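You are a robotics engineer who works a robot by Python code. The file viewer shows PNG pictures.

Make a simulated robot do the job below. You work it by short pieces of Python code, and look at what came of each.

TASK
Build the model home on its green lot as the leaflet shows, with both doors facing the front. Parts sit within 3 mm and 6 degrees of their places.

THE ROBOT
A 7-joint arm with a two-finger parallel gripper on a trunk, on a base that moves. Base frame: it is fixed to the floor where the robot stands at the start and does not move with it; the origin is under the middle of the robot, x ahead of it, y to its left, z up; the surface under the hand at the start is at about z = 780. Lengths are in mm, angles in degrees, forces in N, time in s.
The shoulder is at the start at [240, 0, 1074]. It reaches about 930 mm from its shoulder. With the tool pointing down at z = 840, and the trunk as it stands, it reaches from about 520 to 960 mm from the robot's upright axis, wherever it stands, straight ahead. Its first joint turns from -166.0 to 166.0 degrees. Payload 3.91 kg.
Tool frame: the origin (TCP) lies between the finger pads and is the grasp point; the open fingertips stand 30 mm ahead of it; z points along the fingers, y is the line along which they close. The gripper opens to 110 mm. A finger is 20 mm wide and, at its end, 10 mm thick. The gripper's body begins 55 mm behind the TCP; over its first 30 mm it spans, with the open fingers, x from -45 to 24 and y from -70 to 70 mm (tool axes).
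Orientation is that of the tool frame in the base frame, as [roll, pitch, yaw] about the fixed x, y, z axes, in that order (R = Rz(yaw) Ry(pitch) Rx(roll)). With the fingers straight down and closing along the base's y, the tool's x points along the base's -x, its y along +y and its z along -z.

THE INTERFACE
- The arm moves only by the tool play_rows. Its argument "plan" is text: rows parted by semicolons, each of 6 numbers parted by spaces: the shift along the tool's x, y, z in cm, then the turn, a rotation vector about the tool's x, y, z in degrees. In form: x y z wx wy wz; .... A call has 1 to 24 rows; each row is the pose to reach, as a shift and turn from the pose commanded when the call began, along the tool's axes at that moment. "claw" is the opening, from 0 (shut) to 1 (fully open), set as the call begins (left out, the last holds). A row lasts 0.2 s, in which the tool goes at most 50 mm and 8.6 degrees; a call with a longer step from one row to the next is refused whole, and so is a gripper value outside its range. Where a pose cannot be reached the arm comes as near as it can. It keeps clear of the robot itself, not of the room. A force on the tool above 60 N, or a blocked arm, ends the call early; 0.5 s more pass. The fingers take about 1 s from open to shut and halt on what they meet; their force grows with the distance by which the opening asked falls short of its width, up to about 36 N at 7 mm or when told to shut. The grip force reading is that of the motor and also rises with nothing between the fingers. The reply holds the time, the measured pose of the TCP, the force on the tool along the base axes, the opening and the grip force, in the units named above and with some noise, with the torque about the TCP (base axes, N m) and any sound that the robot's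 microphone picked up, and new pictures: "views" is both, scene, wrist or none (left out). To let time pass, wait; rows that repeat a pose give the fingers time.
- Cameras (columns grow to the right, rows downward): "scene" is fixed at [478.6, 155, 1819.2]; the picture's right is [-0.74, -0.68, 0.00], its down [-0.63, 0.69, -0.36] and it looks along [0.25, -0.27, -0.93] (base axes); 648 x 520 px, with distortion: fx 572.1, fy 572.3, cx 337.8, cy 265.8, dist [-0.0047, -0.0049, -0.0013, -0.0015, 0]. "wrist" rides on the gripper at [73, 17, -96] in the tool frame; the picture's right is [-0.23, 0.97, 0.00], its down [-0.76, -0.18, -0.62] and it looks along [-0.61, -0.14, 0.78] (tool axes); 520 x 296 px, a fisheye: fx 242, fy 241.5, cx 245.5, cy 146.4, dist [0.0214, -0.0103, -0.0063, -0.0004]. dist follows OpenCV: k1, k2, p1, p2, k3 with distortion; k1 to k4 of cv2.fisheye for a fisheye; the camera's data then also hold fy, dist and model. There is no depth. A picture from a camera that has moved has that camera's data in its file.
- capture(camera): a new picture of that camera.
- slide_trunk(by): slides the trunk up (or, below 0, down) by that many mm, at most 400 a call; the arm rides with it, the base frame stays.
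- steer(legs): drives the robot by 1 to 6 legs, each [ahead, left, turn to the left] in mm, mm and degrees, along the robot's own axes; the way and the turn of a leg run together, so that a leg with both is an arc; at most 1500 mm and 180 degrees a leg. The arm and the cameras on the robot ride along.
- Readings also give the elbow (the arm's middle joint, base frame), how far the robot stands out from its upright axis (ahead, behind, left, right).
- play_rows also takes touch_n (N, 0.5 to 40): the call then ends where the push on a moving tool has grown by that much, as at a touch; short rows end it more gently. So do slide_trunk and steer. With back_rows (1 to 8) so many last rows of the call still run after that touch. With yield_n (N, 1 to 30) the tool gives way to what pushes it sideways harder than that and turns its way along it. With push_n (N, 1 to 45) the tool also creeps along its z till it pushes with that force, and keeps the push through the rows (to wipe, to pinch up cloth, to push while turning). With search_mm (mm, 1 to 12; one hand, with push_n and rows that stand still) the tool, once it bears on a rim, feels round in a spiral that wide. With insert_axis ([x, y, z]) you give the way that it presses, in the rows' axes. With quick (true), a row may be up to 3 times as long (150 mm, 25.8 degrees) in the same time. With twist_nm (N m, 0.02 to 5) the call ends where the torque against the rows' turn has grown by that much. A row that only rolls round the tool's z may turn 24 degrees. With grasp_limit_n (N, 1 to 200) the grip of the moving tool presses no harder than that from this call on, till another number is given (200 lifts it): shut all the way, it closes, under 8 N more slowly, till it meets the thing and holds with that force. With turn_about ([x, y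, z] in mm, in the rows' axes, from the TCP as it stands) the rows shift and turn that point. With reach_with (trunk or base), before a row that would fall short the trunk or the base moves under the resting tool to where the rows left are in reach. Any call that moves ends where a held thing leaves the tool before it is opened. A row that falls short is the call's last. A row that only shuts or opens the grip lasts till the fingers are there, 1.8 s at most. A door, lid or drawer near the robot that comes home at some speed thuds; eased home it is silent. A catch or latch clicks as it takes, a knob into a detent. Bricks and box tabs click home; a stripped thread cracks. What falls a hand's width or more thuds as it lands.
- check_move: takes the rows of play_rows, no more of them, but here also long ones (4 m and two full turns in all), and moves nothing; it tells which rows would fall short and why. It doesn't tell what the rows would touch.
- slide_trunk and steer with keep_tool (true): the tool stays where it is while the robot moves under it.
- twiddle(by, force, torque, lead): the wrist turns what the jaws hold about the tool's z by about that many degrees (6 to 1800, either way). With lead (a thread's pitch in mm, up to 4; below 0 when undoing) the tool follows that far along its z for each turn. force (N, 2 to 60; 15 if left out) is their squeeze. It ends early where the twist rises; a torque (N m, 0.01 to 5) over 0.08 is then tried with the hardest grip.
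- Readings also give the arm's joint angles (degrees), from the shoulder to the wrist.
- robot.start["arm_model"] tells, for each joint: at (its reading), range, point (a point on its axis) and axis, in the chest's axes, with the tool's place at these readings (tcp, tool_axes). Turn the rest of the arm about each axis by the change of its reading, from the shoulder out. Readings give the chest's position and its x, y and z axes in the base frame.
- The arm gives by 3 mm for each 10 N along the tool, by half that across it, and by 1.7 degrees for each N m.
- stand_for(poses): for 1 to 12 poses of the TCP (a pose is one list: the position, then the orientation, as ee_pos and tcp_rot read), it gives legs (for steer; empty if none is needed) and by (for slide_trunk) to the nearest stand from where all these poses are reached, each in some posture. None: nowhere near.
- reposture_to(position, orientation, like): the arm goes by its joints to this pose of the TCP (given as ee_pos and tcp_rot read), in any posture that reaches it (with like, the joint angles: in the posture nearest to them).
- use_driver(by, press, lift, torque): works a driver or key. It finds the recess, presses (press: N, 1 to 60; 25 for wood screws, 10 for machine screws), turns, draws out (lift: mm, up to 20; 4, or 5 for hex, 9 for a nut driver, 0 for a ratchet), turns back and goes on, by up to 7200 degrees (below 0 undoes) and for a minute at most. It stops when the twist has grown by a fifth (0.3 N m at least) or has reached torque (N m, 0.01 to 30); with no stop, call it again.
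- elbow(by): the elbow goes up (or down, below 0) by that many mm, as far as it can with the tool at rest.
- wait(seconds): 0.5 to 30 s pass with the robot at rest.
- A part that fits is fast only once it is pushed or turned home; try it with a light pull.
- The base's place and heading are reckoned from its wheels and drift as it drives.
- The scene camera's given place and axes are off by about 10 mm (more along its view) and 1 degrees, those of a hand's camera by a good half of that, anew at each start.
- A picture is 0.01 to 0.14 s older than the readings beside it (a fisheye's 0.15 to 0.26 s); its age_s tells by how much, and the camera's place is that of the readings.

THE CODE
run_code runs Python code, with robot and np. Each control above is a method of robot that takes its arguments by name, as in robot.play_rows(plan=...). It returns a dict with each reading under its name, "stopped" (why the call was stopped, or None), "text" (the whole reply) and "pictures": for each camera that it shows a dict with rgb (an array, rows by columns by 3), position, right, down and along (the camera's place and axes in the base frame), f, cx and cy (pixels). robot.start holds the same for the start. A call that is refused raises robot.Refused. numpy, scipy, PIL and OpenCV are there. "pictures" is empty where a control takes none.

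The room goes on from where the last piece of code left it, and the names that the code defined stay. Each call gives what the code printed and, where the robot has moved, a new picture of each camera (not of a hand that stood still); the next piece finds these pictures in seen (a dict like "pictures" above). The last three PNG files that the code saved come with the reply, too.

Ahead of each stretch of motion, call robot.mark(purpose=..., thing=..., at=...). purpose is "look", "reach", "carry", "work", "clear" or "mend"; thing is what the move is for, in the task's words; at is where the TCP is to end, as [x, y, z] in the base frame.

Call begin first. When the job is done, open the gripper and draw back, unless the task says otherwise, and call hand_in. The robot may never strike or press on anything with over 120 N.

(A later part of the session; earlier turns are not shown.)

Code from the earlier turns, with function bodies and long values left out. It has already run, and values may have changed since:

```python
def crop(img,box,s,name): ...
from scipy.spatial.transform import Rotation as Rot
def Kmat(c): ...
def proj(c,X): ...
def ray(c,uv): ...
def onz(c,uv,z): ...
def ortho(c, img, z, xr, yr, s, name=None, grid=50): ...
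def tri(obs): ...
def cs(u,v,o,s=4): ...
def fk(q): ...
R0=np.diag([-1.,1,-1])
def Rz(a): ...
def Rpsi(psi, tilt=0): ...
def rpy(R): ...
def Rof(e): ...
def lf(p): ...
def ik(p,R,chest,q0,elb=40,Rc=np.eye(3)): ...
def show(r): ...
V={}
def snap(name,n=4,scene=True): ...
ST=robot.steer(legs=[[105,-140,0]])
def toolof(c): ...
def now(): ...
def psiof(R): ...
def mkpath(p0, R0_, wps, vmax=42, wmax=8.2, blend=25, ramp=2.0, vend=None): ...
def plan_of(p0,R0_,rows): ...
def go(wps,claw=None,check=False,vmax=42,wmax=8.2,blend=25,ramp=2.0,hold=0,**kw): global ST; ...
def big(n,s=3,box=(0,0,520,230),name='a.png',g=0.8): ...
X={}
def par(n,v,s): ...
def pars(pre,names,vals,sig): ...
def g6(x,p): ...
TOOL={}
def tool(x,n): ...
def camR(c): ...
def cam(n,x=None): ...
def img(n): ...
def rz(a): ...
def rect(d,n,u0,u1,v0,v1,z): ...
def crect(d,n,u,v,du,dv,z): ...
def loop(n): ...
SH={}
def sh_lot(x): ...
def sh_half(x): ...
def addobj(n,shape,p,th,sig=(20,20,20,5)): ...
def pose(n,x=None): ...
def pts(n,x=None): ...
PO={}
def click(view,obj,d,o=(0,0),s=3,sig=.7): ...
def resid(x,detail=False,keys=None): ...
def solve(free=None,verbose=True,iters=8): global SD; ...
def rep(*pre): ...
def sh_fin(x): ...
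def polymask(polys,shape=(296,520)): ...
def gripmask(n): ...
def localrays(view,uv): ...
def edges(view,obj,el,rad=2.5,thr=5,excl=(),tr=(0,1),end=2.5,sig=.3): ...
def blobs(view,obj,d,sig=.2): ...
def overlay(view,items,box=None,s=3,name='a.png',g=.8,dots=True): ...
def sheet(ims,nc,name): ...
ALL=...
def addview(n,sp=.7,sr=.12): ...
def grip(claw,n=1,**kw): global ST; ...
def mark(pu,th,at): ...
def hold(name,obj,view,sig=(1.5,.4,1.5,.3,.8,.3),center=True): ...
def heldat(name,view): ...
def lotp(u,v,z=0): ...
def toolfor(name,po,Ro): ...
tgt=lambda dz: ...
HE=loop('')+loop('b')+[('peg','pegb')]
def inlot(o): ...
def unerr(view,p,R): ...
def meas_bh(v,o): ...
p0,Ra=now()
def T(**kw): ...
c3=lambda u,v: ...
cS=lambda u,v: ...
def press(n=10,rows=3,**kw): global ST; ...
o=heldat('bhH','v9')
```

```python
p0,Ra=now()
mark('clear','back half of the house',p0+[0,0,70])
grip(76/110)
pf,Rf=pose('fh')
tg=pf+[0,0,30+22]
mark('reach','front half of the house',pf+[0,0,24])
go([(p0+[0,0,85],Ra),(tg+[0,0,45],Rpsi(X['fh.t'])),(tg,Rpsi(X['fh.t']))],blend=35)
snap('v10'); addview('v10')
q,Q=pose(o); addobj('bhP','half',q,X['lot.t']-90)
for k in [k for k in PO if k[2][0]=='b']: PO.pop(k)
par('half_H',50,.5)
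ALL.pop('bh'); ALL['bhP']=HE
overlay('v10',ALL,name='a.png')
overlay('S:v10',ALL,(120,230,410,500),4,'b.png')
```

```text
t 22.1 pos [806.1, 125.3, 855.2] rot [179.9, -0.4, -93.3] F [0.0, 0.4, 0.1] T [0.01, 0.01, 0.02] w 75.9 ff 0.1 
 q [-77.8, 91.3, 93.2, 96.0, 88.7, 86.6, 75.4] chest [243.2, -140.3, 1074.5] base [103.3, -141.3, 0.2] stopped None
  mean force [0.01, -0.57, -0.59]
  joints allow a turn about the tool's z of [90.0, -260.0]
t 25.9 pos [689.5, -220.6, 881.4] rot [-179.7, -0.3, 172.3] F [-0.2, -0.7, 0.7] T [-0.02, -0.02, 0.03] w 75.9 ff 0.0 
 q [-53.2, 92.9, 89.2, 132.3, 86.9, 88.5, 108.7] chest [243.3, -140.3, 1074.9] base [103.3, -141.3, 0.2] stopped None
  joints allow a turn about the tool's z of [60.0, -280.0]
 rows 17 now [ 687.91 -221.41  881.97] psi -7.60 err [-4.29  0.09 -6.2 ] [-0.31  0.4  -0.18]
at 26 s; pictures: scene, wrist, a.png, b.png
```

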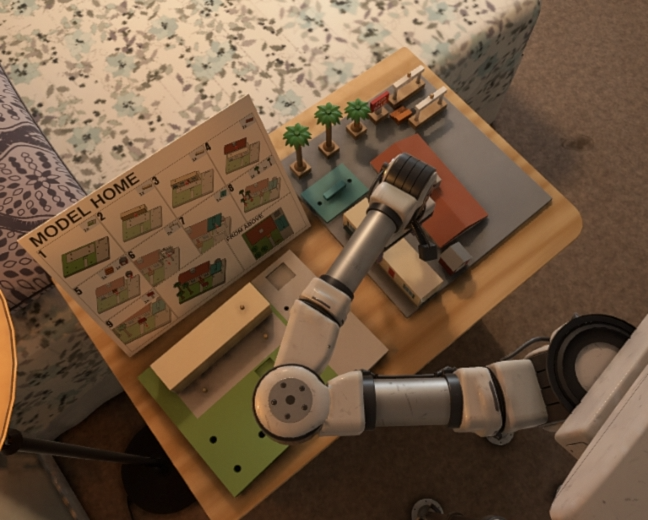

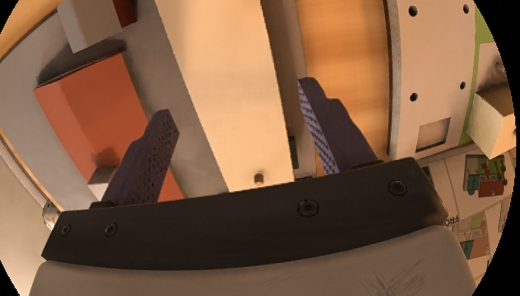

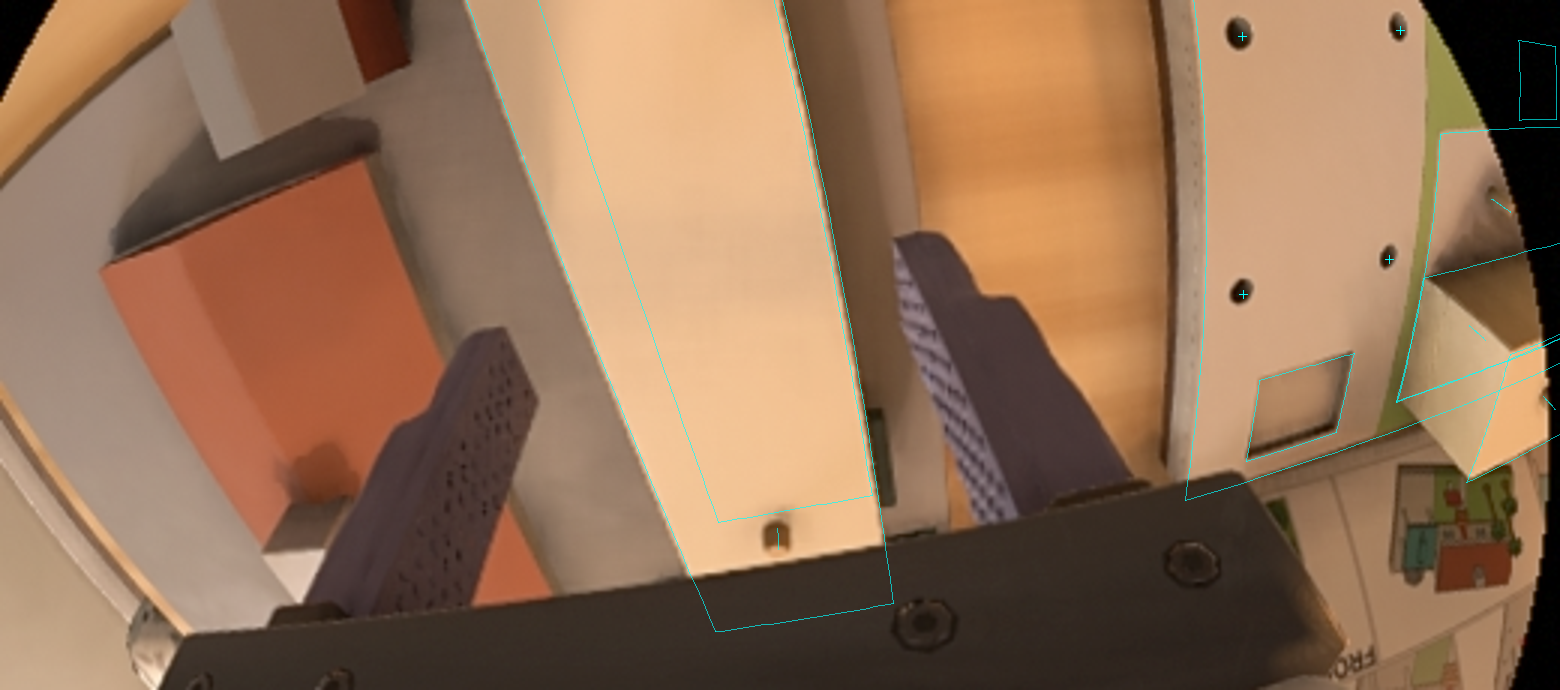

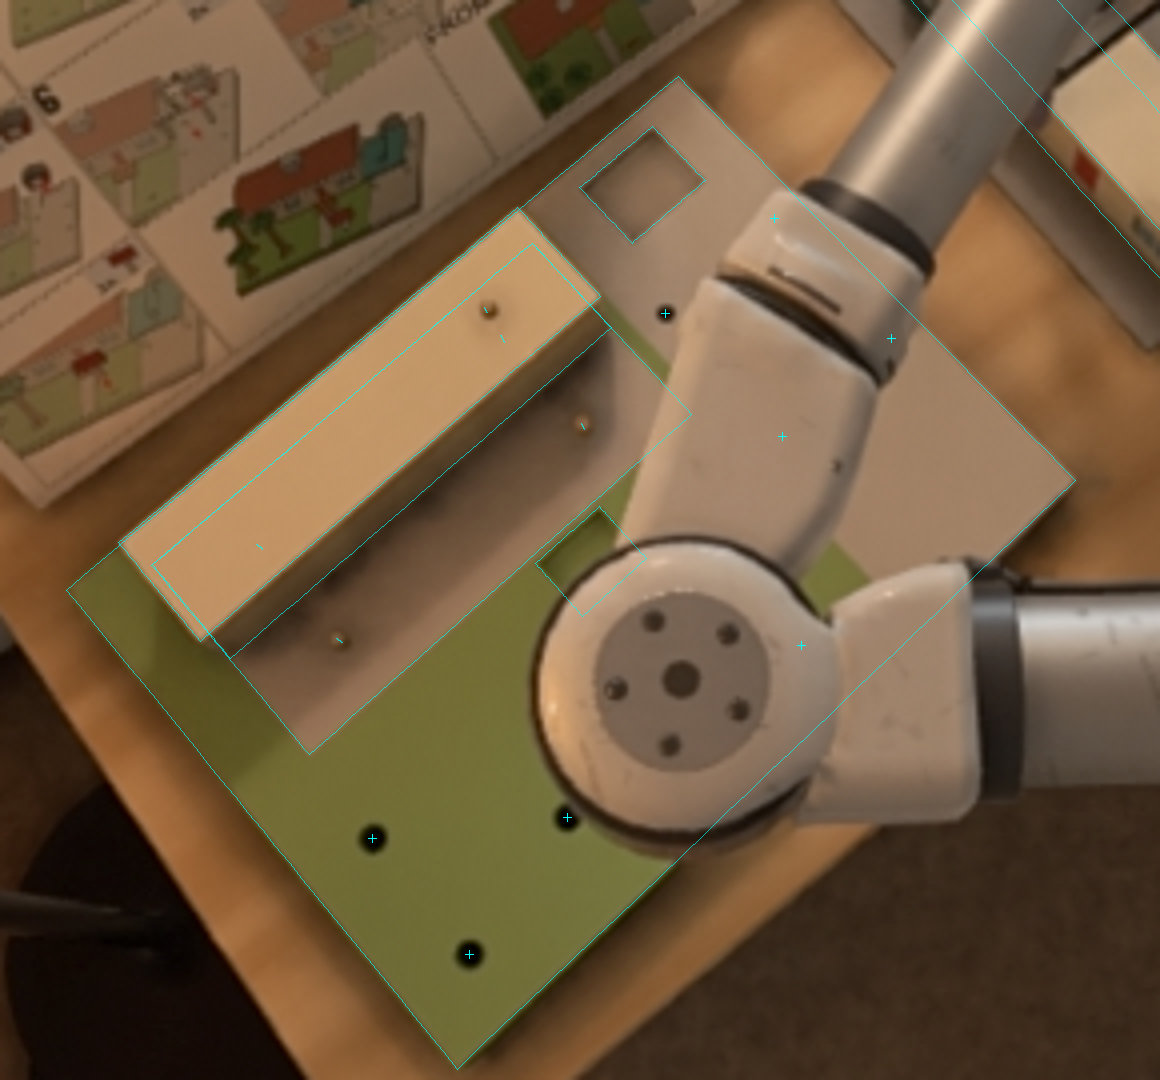

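```python
for it in range(2):
    blobs('v10','lot',{k:4 for k in('hFR','hFL','hBR','hBL')},sig=.3); edges('v10','fh',[('FL','BL'),('BR','FR')],tr=(0,1),excl=[np.array([(860,400),(900,400),(900,520),(860,520)])/3])
    edges('S:v10','bhP',loop('')); edges('v10','bhP',[('BL','BR'),('bBL','bBR')])
    solve(verbose=it==1,iters=4)
rep('H.','v10.','fh.','half_','lot.');print(inlot('bhP'))
pf,Rf=pose('fh')
tg=unerr('v10',pf+[0,0,30.2-6.3],Rpsi(X['fh.t']))
go([tg],vmax=12)
snap('v11'); addview('v11')
for it in range(2):
    blobs('v11','lot',{k:4 for k in('hFR','hFL','hBR','hBL')},sig=.3); edges('v11','fh',[('FL','BL'),('BR','FR')],rad=3.5)
    solve(verbose=False,iters=4)
def intool(obj,v):
    p,R=tool(X,v); q,Q=pose(obj); return R.T@(q-p),Rot.from_matrix(R0@R.T@Q).as_euler('xyz',degrees=True)
print(intool('fh','v11')); rep('v11.','fin_')
overlay('v11',ALL,name='a.png')
```

```text
pt ('start', 'lot', 'FR') [-1.94  0.22]
  pt ('start', 'fh', 'FL') [-1.6  -0.21]
  pt ('v2', 'fh', 'BL') [-2.15 -0.58]
  edge ('start', 'lot', 'shedBL', 'shedBR') 10 1.62
rms 0.18
H. x=-7.38(0.43) y=4.21(0.25) z=1.48(0.85) a=-0.43(0.12) b=0.20(0.13) c=0.25(0.11) f=0.10(0.00) cx=-0.10(0.57) cy=0.28(0.49)
v10. x=0.53(0.49) y=0.41(0.44) z=0.35(0.38) a=0.05(0.10) b=-0.01(0.11) c=-0.05(0.12)
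fh. x=691.99(0.40) y=-221.64(0.37) z=836.11(0.88) t=-7.46(0.11)
half_ L=220.51(0.31) W=56.50(0.13) H=49.55(0.30) g=69.01(0.99) gh=7.96(2.22)
lot. x=714.36(0.38) y=94.51(0.42) z=802.74(0.90) t=-3.34(0.08)
(array([90.13, 35.81, 50.24]), array([  0.  ,   0.  , -90.05]))
t 27.1 pos [694.2, -220.8, 860.3] rot [179.9, 0.0, 172.5] F [0.4, -0.9, -0.2] T [-0.03, -0.03, -0.02] w 75.9 ff 0.1 
 q [-52.7, 91.8, 92.5, 131.7, 90.3, 87.1, 108.8] chest [243.2, -140.2, 1074.9] base [103.3, -141.3, 0.2] stopped None
  joints allow a turn about the tool's z of [60.0, -280.0]
 rows 4 now [ 692.99 -222.35  858.86] psi -7.59 err [ 1.52 -0.29 -0.79] [ 0.12 -0.01 -0.18]
(array([ 0.97,  0.59, 25.15]), array([-0.14, -0.03,  0.11]))
v11. x=-0.07(0.45) y=-0.08(0.37) z=1.96(0.35) a=0.07(0.09) b=0.01(0.11) c=0.03(0.12)
fin_ w=9.86(0.15) z=30.31(0.64) g=0.76(0.28)
at 27 s; pictures: scene, wrist, a.png
```

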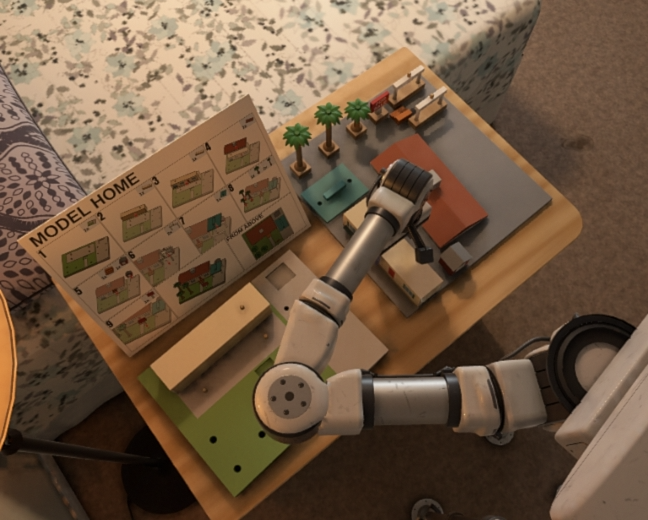

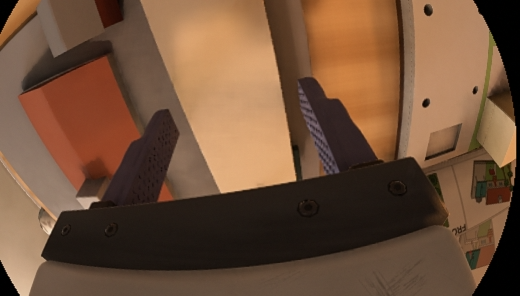

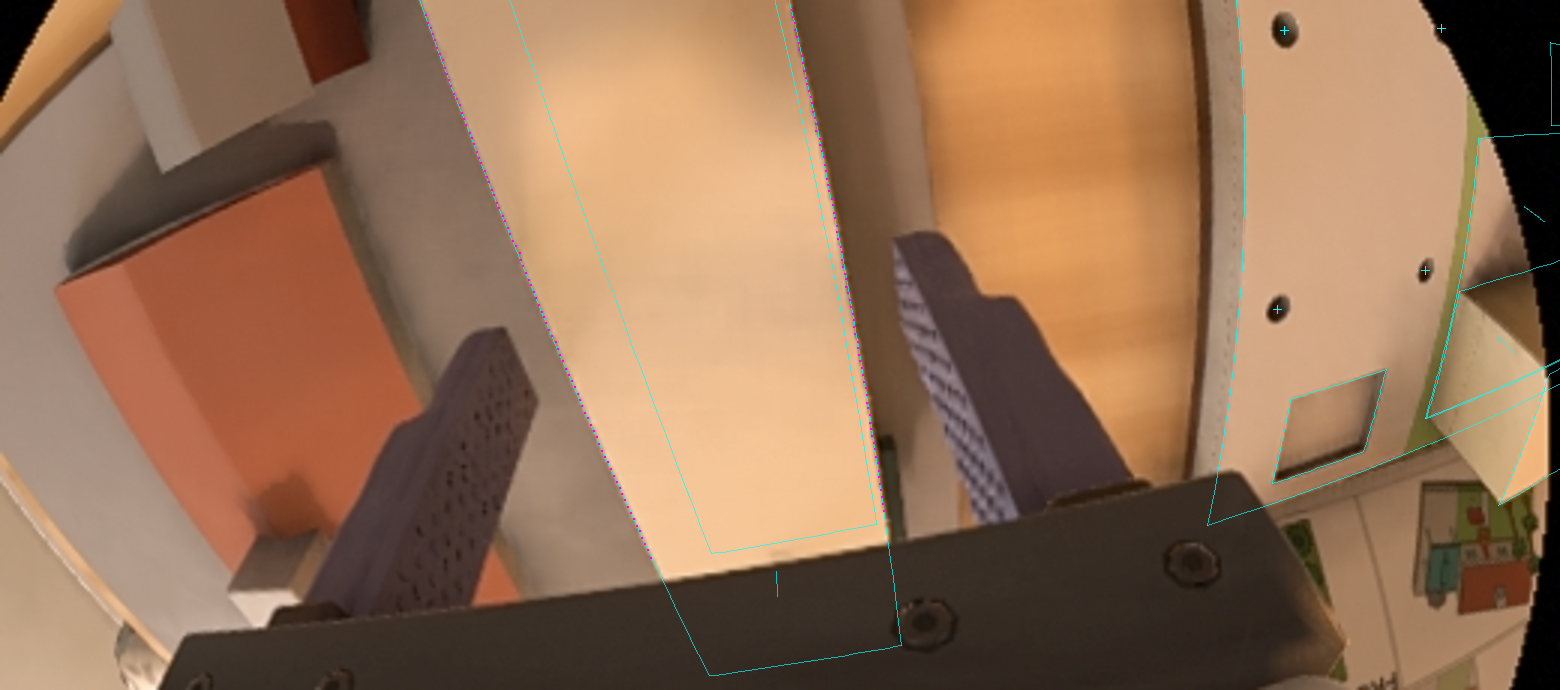

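```python
for n in ['v%d'%i for i in range(1,12)]:
    p,R=toolof(V[n]); print(n,V[n]['p']-p,Rot.from_matrix(V[n]['R']@R.T).as_rotvec(degrees=True),np.array([X[n+'.'+k] for k in 'xyzabc']))
Xb=dict(X)
for n in V: TOOL[n]=(V[n]['p'],V[n]['R'])
solve(verbose=False,iters=4)
for n in ['v%d'%i for i in range(1,12)]: print(n,np.array([X[n+'.'+k] for k in 'xyzabc']))
rep('H.','lot.','fin_','fh.'); print(intool('fh','v11'))
```

```text
v1 [ 0.22 -0.13  0.34] [-0.08 -0.04  0.02] [-0.18  0.32  0.04 -0.06  0.03  0.09]
v2 [-0.22  0.16 -0.91] [-0.1   0.04  0.11] [-0.93  1.46  0.34  0.17  0.19 -0.5 ]
v3 [ 0.38 -0.47 -1.13] [-0.03  0.01 -0.04] [ 0.61 -0.54 -0.41 -0.   -0.07  0.15]
v4 [ 0.29 -1.07 -0.1 ] [-0.09 -0.09 -0.05] [-0.05 -0.38  1.17  0.01 -0.03  0.05]
v5 [ 0.21 -2.15  0.82] [-0.03  0.08  0.  ] [0. 0. 0. 0. 0. 0.]
v6 [-0.93  0.49  0.35] [-0.07  0.05 -0.04] [ 0.62  0.18  0.04  0.04 -0.02 -0.04]
v7 [-0.71  0.93 -1.13] [-0.09  0.02 -0.18] [ 0.2  -0.2  -1.3  -0.   -0.11 -0.06]
v8 [-0.94 -0.16 -0.74] [-0.13  0.04  0.01] [-0.41 -0.61 -0.92 -0.   -0.07  0.02]
v9 [-0.9  -0.17 -0.73] [-0.13  0.02  0.01] [-0.37 -0.61 -0.93 -0.01 -0.08  0.04]
v10 [ 1.59  0.81 -0.57] [ 0.05 -0.06 -0.09] [ 0.54  0.41 -0.02  0.05 -0.01 -0.04]
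v11 [1.21 1.55 1.44] [ 0.02 -0.01  0.09] [-0.07 -0.08  1.96  0.07  0.01  0.03]
v1 [-0.52  0.55 -0.79  0.06  0.09  0.09]
v2 [-0.62  1.71  0.83  0.22  0.16 -0.59]
v3 [ 0.82 -0.48  0.1   0.06 -0.1   0.19]
v4 [ 0.06  0.47  1.12  0.01 -0.03  0.08]
v5 [0. 0. 0. 0. 0. 0.]
v6 [ 0.95  0.03 -0.5   0.03 -0.07  0.01]
v7 [ 0.32 -0.77 -0.64  0.   -0.06  0.1 ]
v8 [-0.04 -0.12 -0.55  0.02 -0.04  0.01]
v9 [-0.06 -0.11 -0.52  0.02 -0.05  0.02]
v10 [-0.35 -0.08  0.27  0.01  0.04  0.11]
v11 [-0.62 -1.22  0.55 -0.    0.03  0.  ]
H. x=-7.27(0.41) y=3.94(0.24) z=1.55(0.83) a=-0.42(0.12) b=0.16(0.13) c=0.15(0.11) f=0.05(0.00) cx=-0.03(0.56) cy=0.28(0.48)
lot. x=714.07(0.37) y=94.62(0.40) z=802.31(0.88) t=-3.22(0.08)
fin_ w=9.85(0.15) z=30.32(0.64) g=0.73(0.28)
fh. x=692.38(0.37) y=-221.47(0.32) z=835.58(0.85) t=-7.33(0.10)
(array([ 1.25,  0.35, 25.27]), array([-0.09, -0.03,  0.17]))
at 27 s; pictures: none, as the robot has not moved
```

```python
def avgpose(a,b): return (a[0]+b[0])/2,Rot.from_matrix([a[1],b[1]]).mean().as_matrix()
def now(): return avgpose(toolof(robot.capture(camera='wrist')['pictures']['wrist']),(np.array(ST['ee_pos'],float),Rof(ST['tcp_rot'])))
for n in V: TOOL[n]=avgpose(toolof(V[n]),(V[n]['p'],V[n]['R']))
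def look(n):
    snap(n); addview(n); TOOL[n]=avgpose(toolof(V[n]),(V[n]['p'],V[n]['R']))
solve(verbose=False,iters=3)
ST=robot.play_rows(plan='0.08 0.02 0.15; '+'; '.join(['0.08 0.02 0.15']*5),claw=0,grasp_limit_n=30); show(ST)
look('v12'); hold('fhH','fh','v12'); o=heldat('fhH','v12')
edges('v12',o,[('FL','BL'),('BR','FR')],rad=3.5); blobs('v12','lot',{k:4 for k in('hFR','hBR','hBL')},sig=.3); solve(['v12.','fhH.'],iters=4); rep('fhH.','v12.'); print(intool('fh','v12'))
overlay('v12',{o:HE},name='a.png')
```

```text
Traceback (most recent call last):
  File "code21", line 8, in <module>
    ST=robot.play_rows(plan='0.08 0.02 0.15; '+'; '.join(['0.08 0.02 0.15']*5),claw=0,grasp_limit_n=30); show(ST)
Refused: a row must be a list of 6 entries
at 27 s; pictures: none, as the robot has not moved
```

```python
ST=robot.play_rows(plan='; '.join(['0.08 0.02 0.15 0 0 0']*5),claw=0,grasp_limit_n=30); show(ST)
look('v12'); hold('fhH','fh','v12'); o=heldat('fhH','v12')
edges('v12',o,[('FL','BL'),('BR','FR')],rad=3.5); blobs('v12','lot',{k:4 for k in('hFR','hBR','hBL')},sig=.3); solve(['v12.','fhH.'],iters=4); rep('fhH.','v12.'); print(intool('fh','v12'))
overlay('v12',{o:HE},name='a.png')
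```

```text
t 28.6 pos [692.5, -219.9, 858.9] rot [179.8, 0.1, 172.7] F [0.9, 0.3, 0.0] T [0.0, -0.14, 0.02] w 55.5 ff 28.0 
 q [-52.8, 91.8, 92.6, 131.9, 90.4, 87.0, 108.4] chest [243.2, -140.2, 1074.9] base [103.3, -141.3, 0.2] stopped None
  mean force [-0.14, 0.05, 0.23]
  joints allow a turn about the tool's z of [60.0, -280.0]
rms 0.14
fhH. x=0.38(1.50) y=-0.20(0.14) z=23.06(0.39) a=0.02(0.30) b=0.04(0.48) c=-0.08(0.19)
v12. x=-0.33(0.44) y=-0.47(0.39) z=-0.70(0.48) a=-0.08(0.10) b=0.03(0.11) c=0.14(0.14)
(array([ 0.11, -0.34, 23.21]), array([-0.07,  0.08, -0.22]))
at 29 s; pictures: scene, wrist, a.png
```

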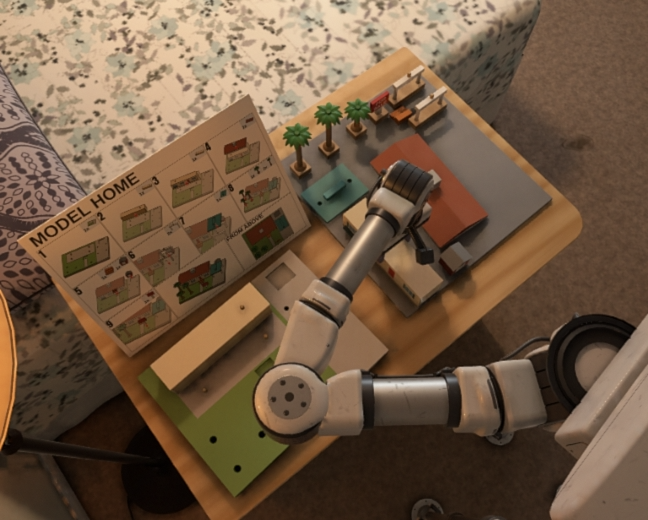

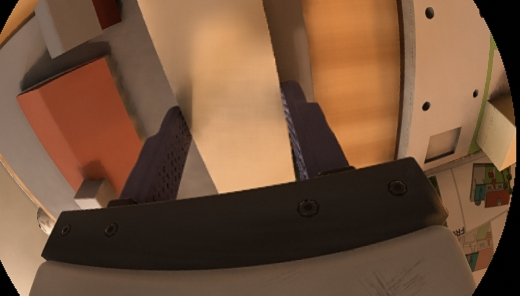

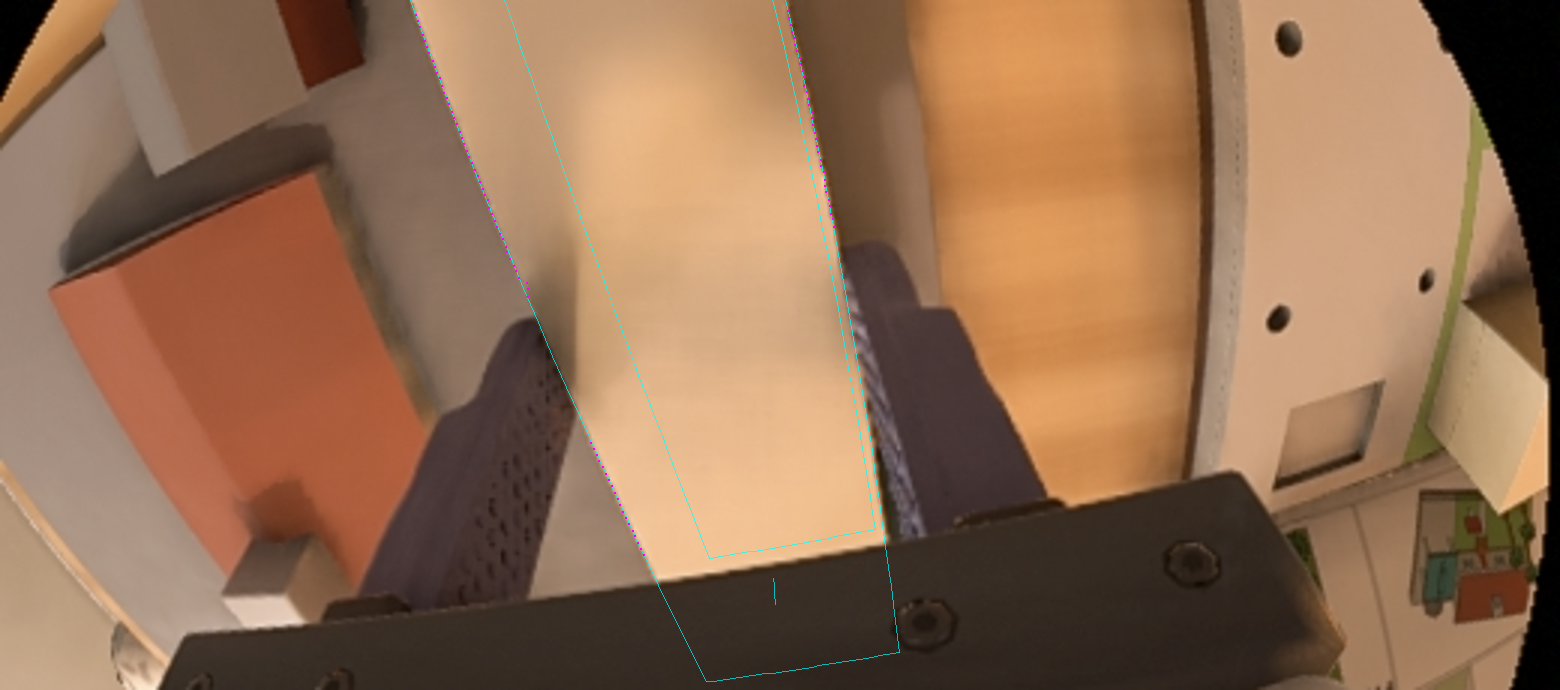

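```python
tgt=lambda dz,du=0:toolfor('fhH',lotp(X['lot_pu']-28.2+du,X['lot_pv'],50+dz),rz(X['lot.t']+90))
p,R=tgt(22,-7); print(p,psiof(R))
p0,Ra=now()
mark('carry','front half of the house',tgt(7)[0])
go([(p0+[0,0,80],Ra),(p+[-6,0,45],R),(p,R)],blend=35,vmax=35,wmax=7.5,ramp=2.5)
look('v13'); o=heldat('fhH','v13')
overlay('v13',{'lot':ALL['lot'],o:HE,'bhP':loop('')},name='a.png')
overlay('S:v13',{'lot':loop('pad'),o:loop(''),'bhP':loop('')},(135,265,305,425),6,'b.png')
```

```text
[743.14 129.28 897.39] 86.63901436970365
t 32.7 pos [742.4, 129.7, 893.7] rot [180.0, 0.2, -93.5] F [-0.6, 0.2, -2.6] T [0.02, -0.01, 0.02] w 55.5 ff 27.9 
 q [-87.8, 94.2, 89.5, 107.6, 86.2, 89.3, 73.8] chest [243.4, -140.2, 1075.1] base [103.3, -141.3, 0.2] stopped None
  joints allow a turn about the tool's z of [90.0, -240.0]
 rows 19 now [743.41 130.26 894.16] psi 86.52 err [ 0.27  0.98 -3.23] [ 0.13 -0.   -0.12]
at 33 s; pictures: scene, wrist, a.png, b.png
```

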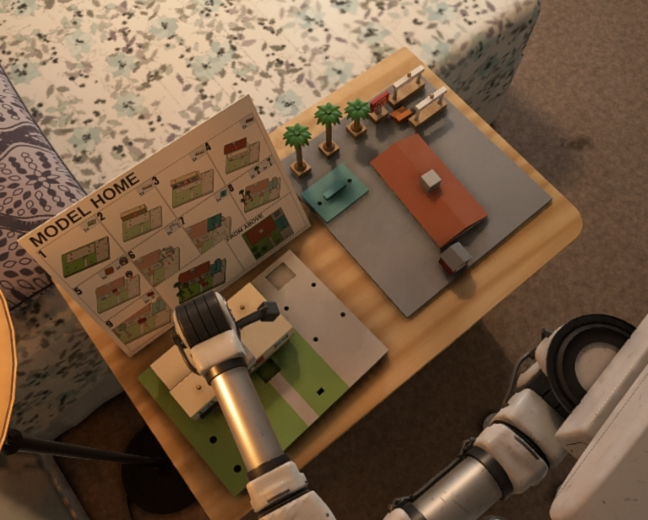

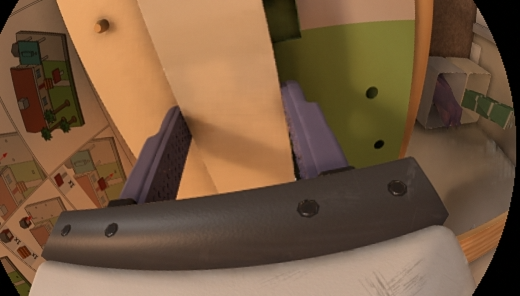

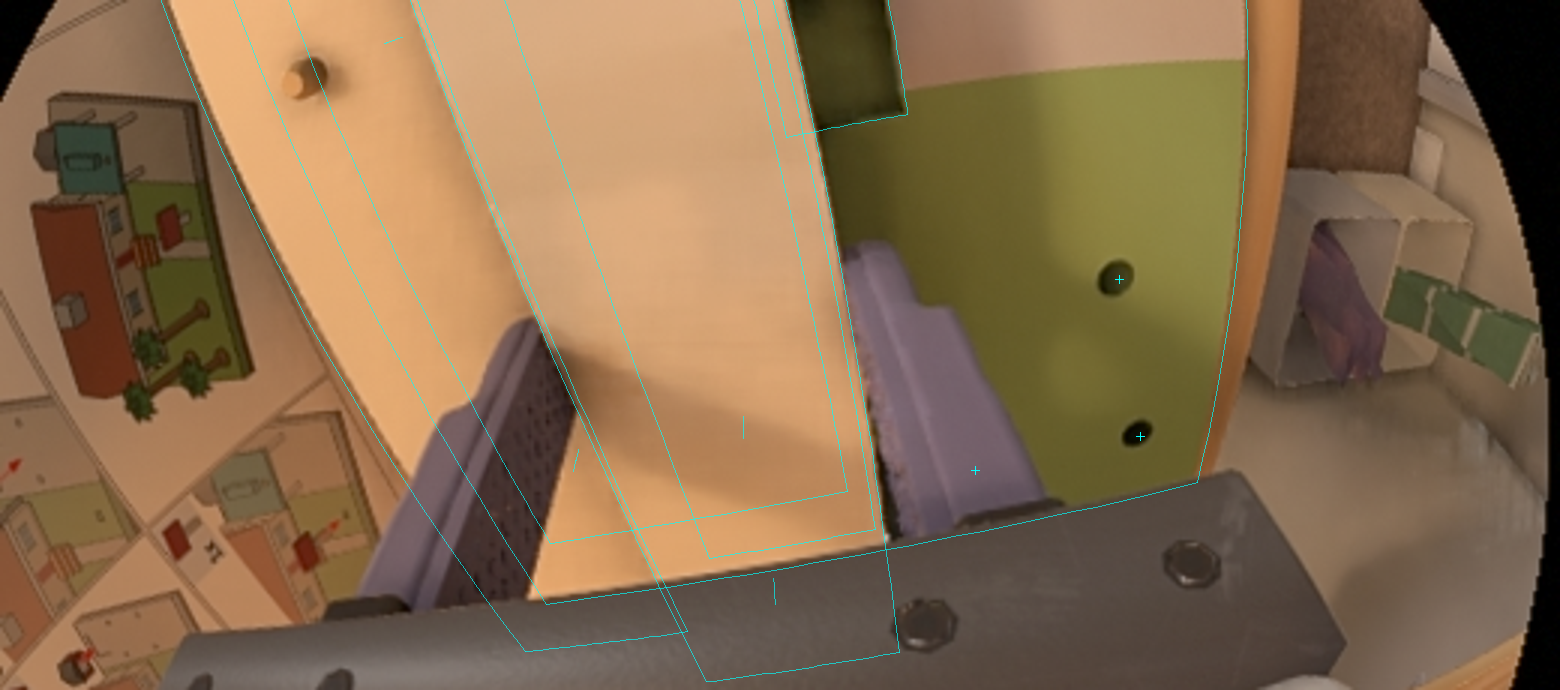

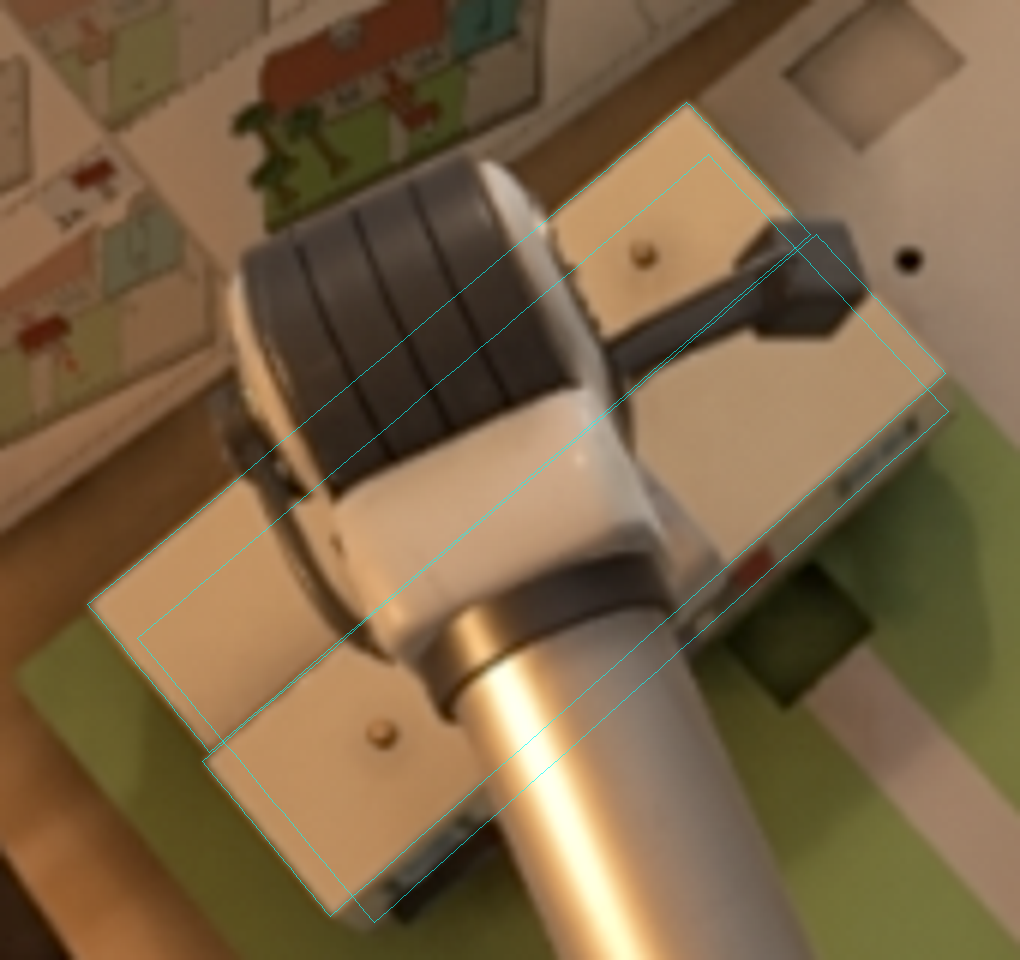

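```python
def meas_fh(v,o,full=True):
  for it in range(2):
    edges(v,'lot',[('stFR','stFL'),('FR','FL')],rad=3); edges(v,'lot',[('stFL','stBL')],tr=(0,.7)); blobs(v,'lot',{'p2':6,'p3':6},sig=.3)
    edges(v,'bhP',[('FL','BL')],rad=3)
    edges(v,o,[('FL','BL'),('BR','FR')],rad=2.5,tr=(.0,1)); s='S:'+v
    edges(s,o,[('BL','BR')]); edges(s,o,[('FR','FL')],tr=(.5,1))
    edges(s,o,[('FL','BL')],tr=(0,.3),rad=1.5); edges(s,o,[('BR','FR')],tr=(0,.2),rad=2)
    solve(None if full else [v+'.'],verbose=False,iters=4)
  rep(v+'.','fhH.'); print(inlot(o),X['lot_pu']-28.2,X['lot_pv'],inlot('bhP'))
meas_fh('v13',o)
```

```text
v13. x=-0.47(0.33) y=0.04(0.36) z=1.78(0.34) a=-0.01(0.10) b=-0.03(0.09) c=0.13(0.11)
fhH. x=0.83(0.41) y=-0.16(0.17) z=23.27(0.74) a=0.02(0.29) b=0.05(0.42) c=-0.16(0.16)
(array([26.64, 36.55, 70.79]), array([-0.02, -0.12, 90.1 ])) 34.07633187230185 35.94716669409367 (array([90.08, 35.92, 49.79]), array([  0. ,   0. , -90.1]))
at 33 s; pictures: none, as the robot has not moved
```

```python
go([unerr('v13',*tgt(16,-.2)),unerr('v13',*tgt(5,-.2))],vmax=3,blend=2,touch_n=5)
look('v14'); o=heldat('fhH','v14'); meas_fh('v14',o,False)
overlay('v14',{'lot':ALL['lot'],o:HE,'bhP':loop('')},name='a.png')
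```

```text
t 35.0 pos [750.6, 128.7, 884.0] rot [-179.9, 0.5, -93.6] F [-2.9, 0.4, 5.6] T [-0.13, -0.09, 0.14] w 55.5 ff 28.4 
 q [-86.6, 93.6, 90.6, 106.5, 87.1, 88.5, 73.7] chest [243.1, -140.3, 1075.1] base [103.4, -141.3, 0.2] stopped stopped in row 9: the force on the tool changed by as much as was asked; the commanded pose now lies on the row's line, as far along as the tool got
  joints allow a turn about the tool's z of [90.0, -240.0]
  stopped in row 9 the force on the tool changed by as much as was asked; the commanded pose now lies on the row's line, as far along as the tool got
 rows 9 now [750.76 128.97 884.11] psi 86.47 err [ 0.14 -0.32  5.75] [ 0.27 -0.21  0.05]
v14. x=-0.10(0.17) y=0.02(0.16) z=-1.29(0.15) a=0.07(0.09) b=0.25(0.08) c=0.13(0.07)
fhH. x=0.83(0.00) y=-0.16(0.00) z=23.27(0.00) a=0.02(0.00) b=0.05(0.00) c=-0.16(0.00)
(array([34.37, 35.78, 57.67]), array([ 0.09, -0.34, 90.05])) 34.07633187230185 35.94716669409367 (array([90.08, 35.92, 49.79]), array([  0. ,   0. , -90.1]))
at 35 s; pictures: scene, wrist, a.png
```

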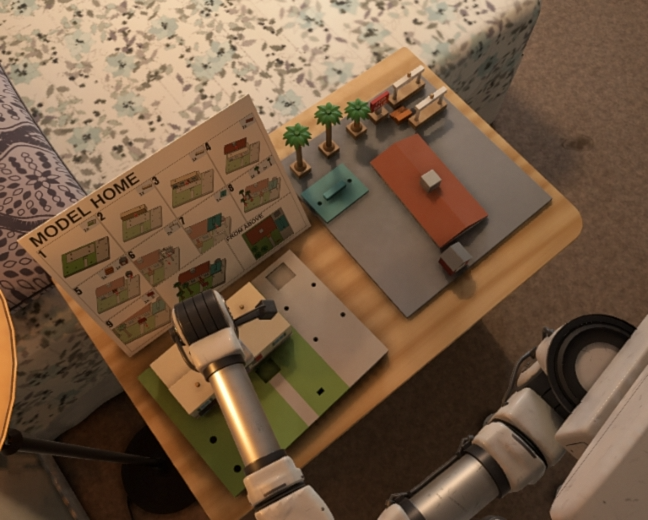

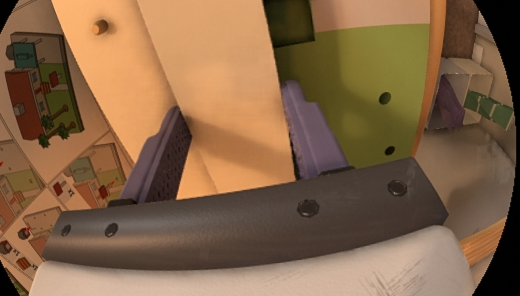

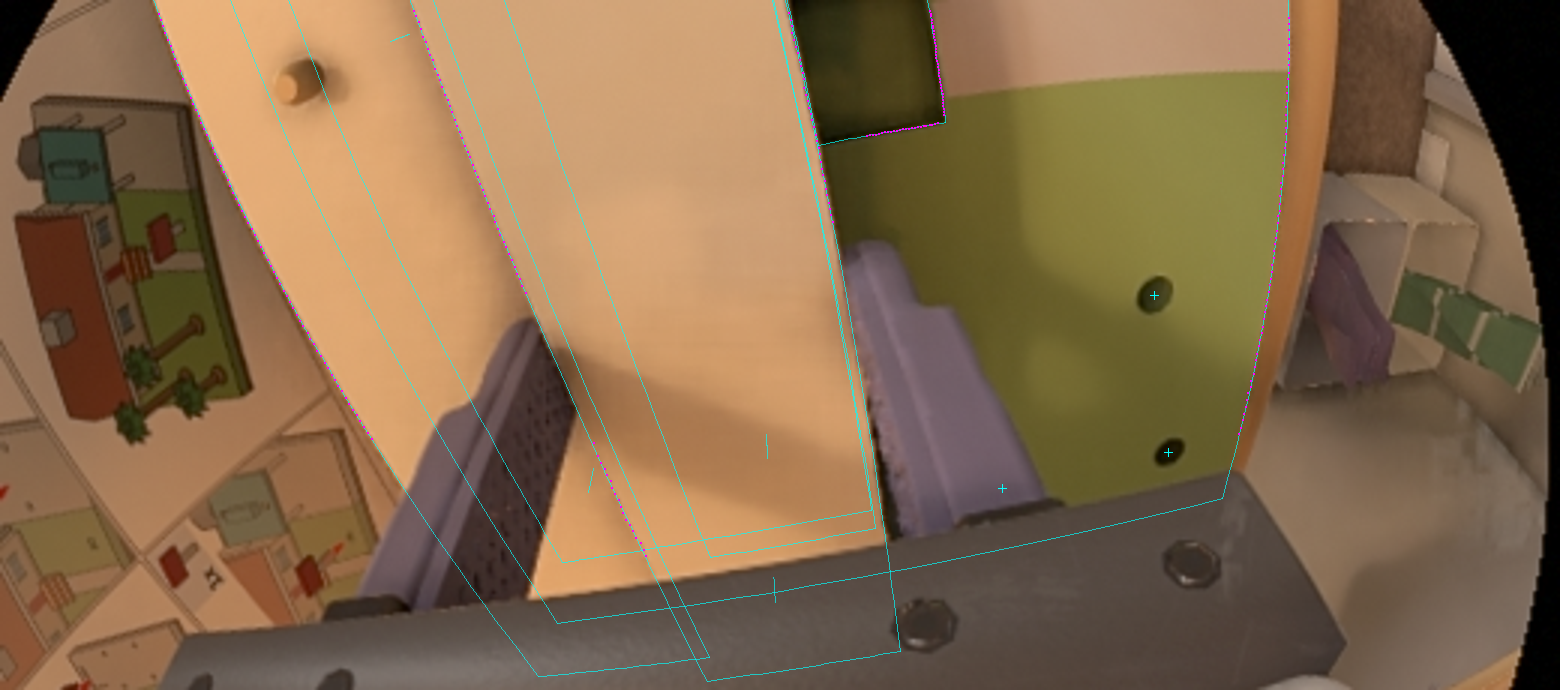

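```python
mark('clear','front half of the house',now()[0]+[0,0,1])
ST=robot.play_rows(plan='; '.join(['0 0.03 -0.15 0 0 0']*5),claw=64/110); show(ST)
look('v15'); addobj('fhP','half',lotp(34,35.9,50),X['lot.t']+90)
def meas_lot86(v):
    edges(v,'lot',[('stFR','stFL'),('FR','FL')],rad=3); edges(v,'lot',[('stFL','stBL')],tr=(0,.7)); blobs(v,'lot',{'p2':6,'p3':6},sig=.3)
meas_lot86('v15'); edges('v15','bhP',[('FL','BL')],rad=3); solve(['v15.'],iters=3)
overlay('v15',{'lot':ALL['lot'],'fhP':loop('')+[('peg','pegb')],'bhP':loop('')+[('peg','pegb')]},name='a.png')
overlay('S:v15',{'fhP':loop(''),'bhP':loop('')},(135,265,305,425),6,'b.png')
```

```text
t 36.2 pos [750.1, 128.6, 885.4] rot [-179.9, 0.3, -93.6] F [-0.9, -0.2, -1.1] T [-0.01, 0.03, 0.01] w 63.4 ff 0.1 
 q [-86.6, 93.6, 90.4, 106.5, 87.0, 88.6, 73.7] chest [243.3, -140.3, 1075.1] base [103.3, -141.3, 0.2] stopped None
  mean force [-0.43, 0.24, -0.63]
  joints allow a turn about the tool's z of [90.0, -240.0]
rms 0.25
at 36 s; pictures: scene, wrist, a.png, b.png
```

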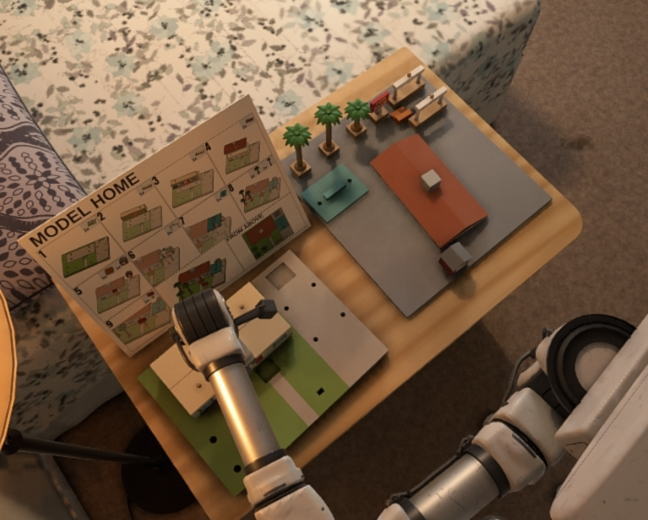

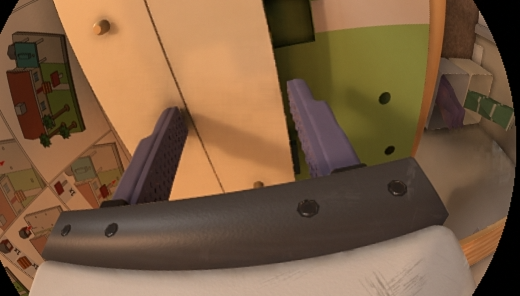

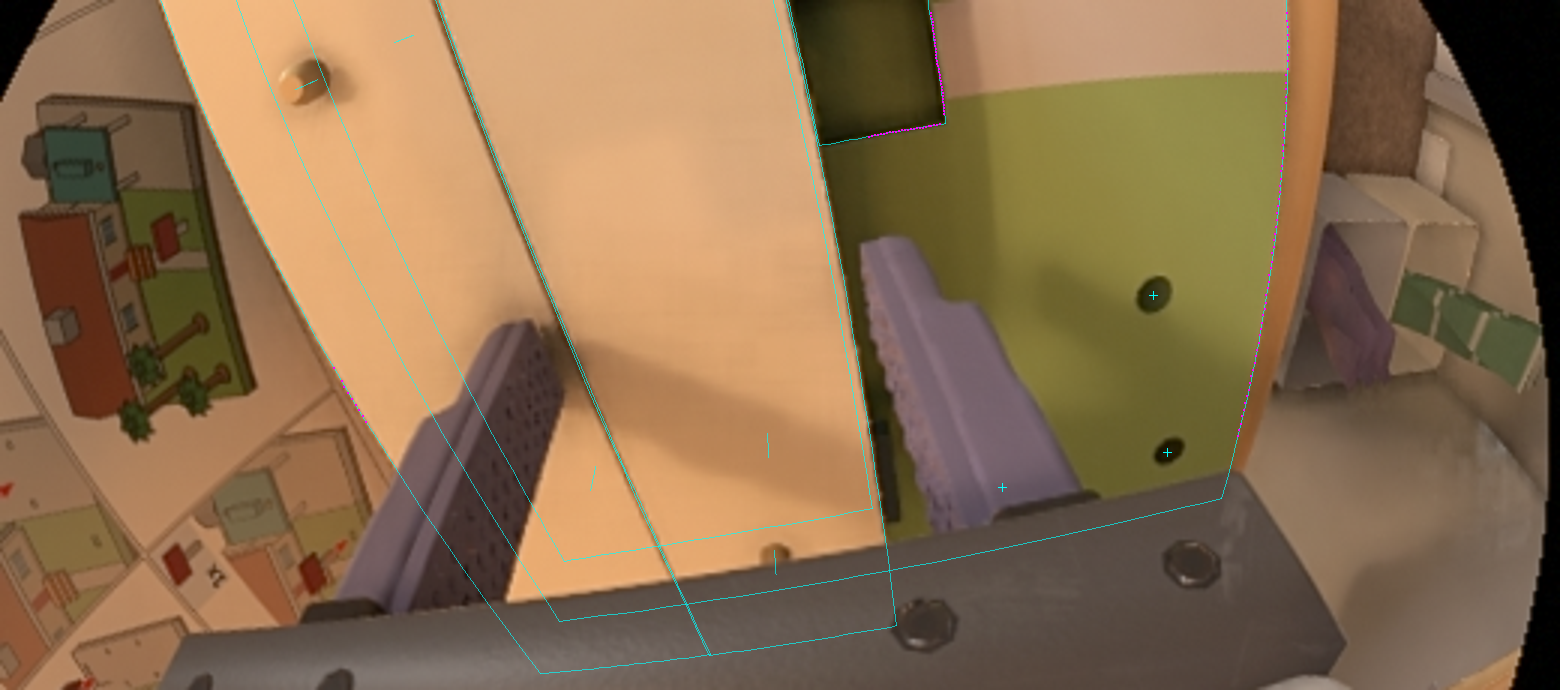

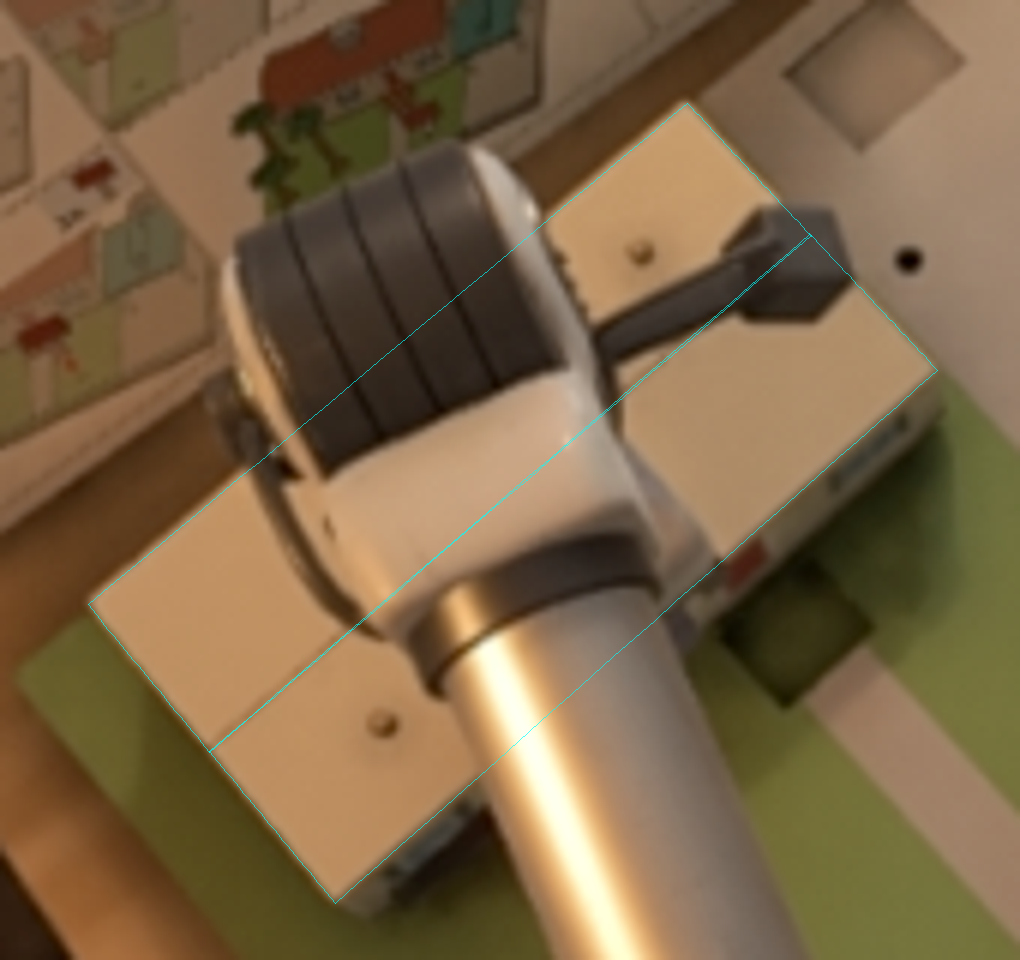

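```python
pars('roof_','L W rh t cu cv cU cV ch',[228,120,14,10,0,0,26,24,36],[8,8,5,3,3,3,4,4,8])
def sh_roof(x):
    g=lambda k:x['roof_'+k]; d={}
    crect(d,'',0,0,g('L'),g('W'),0); crect(d,'b',0,0,g('L'),g('W'),-g('t')); crect(d,'c',g('cu'),g('cv'),g('cU'),g('cV'),g('ch')); crect(d,'cb',g('cu'),g('cv'),g('cU'),g('cV'),g('rh')*.8)
    d['rF']=(-g('L')/2,0,g('rh')); d['rB']=(g('L')/2,0,g('rh')); return d
SH['roof']=sh_roof; addobj('roof','roof',[738,-395,797],-12)
click('S','roof',{'FL':(680,830),'FR':(872,700),'BL':(401,490),'BR':(590,374),'rB':(503,412),'rF':(780,745),'cBR':(647,518),'cFR':(686,556),'cFL':(642,588),'cBL':(604,550)},(270,40),4)
click('v3','roof',{'FR':(580,414),'cBL':(273,221),'cBR':(327,201),'cFR':(361,273),'cFL':(303,292)})
click('v10','roof',{'FR':(100,270),'FL':(362,157),'rF':(177,241)})
click('v4','roof',{'cBL':(75,493),'cBR':(132,483),'cFR':(190,565),'cFL':(130,567)})
click('v1','roof',{'FR':(13,263),'BR':(163,523),'BL':(225,513)})
solve(['roof'])
RE=[('FR','rF'),('rF','FL'),('FL','BL'),('BL','rB'),('rB','BR'),('BR','FR')]
for it in range(2):
    edges('S:v15','roof',RE+loop('c'),rad=2); edges('v3','roof',RE+loop('c'),rad=2); edges('v10','roof',RE,rad=2); edges('v4','roof',[('BR','FR'),('rB','BR')]+loop('c'),rad=2,excl=[[(100,0),(300,0),(300,200),(200,200)]])
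    solve(['roof','v3.','v4.','v10.'],verbose=it==1,iters=4)
rep('roof.','roof_')
RA=RE+[('rF','rB')]+loop('c')+loop('b')
sheet([overlay(v,{'roof':RA},(0,0,220,220),3.5,None) for v in('v3','v4','v10')]+[overlay('S:v15',{'roof':RA},(365,125,495,255),5.9,None)],2,'a.png')
```

```text
pt ('v3', 'roof', 'cBR') [1.54 0.13]
  pt ('v1', 'roof', 'BR') [-11.82  -5.73]
  pt ('v1', 'roof', 'BL') [ 0.21 -1.6 ]
rms 0.79
  pt ('v3', 'roof', 'cBR') [ 2.46 -0.4 ]
  pt ('v1', 'roof', 'BR') [-11.75  -5.37]
  edge ('v3', 'roof', 'cBL', 'cBR') 13 -0.55
  edge ('v4', 'roof', 'cBL', 'cBR') 14 1.68
  edge ('v4', 'roof', 'cBR', 'cFR') 30 -0.76
rms 0.26
roof. x=733.56(0.14) y=-383.66(0.12) z=795.46(0.20) t=-11.62(0.08)
roof_ L=232.28(0.28) W=123.94(0.20) rh=16.61(0.61) t=10.00(3.00) cu=0.11(0.17) cv=-0.09(0.19) cU=28.76(0.22) cV=29.81(0.23) ch=39.27(0.25)
at 36 s; pictures: a.png
```

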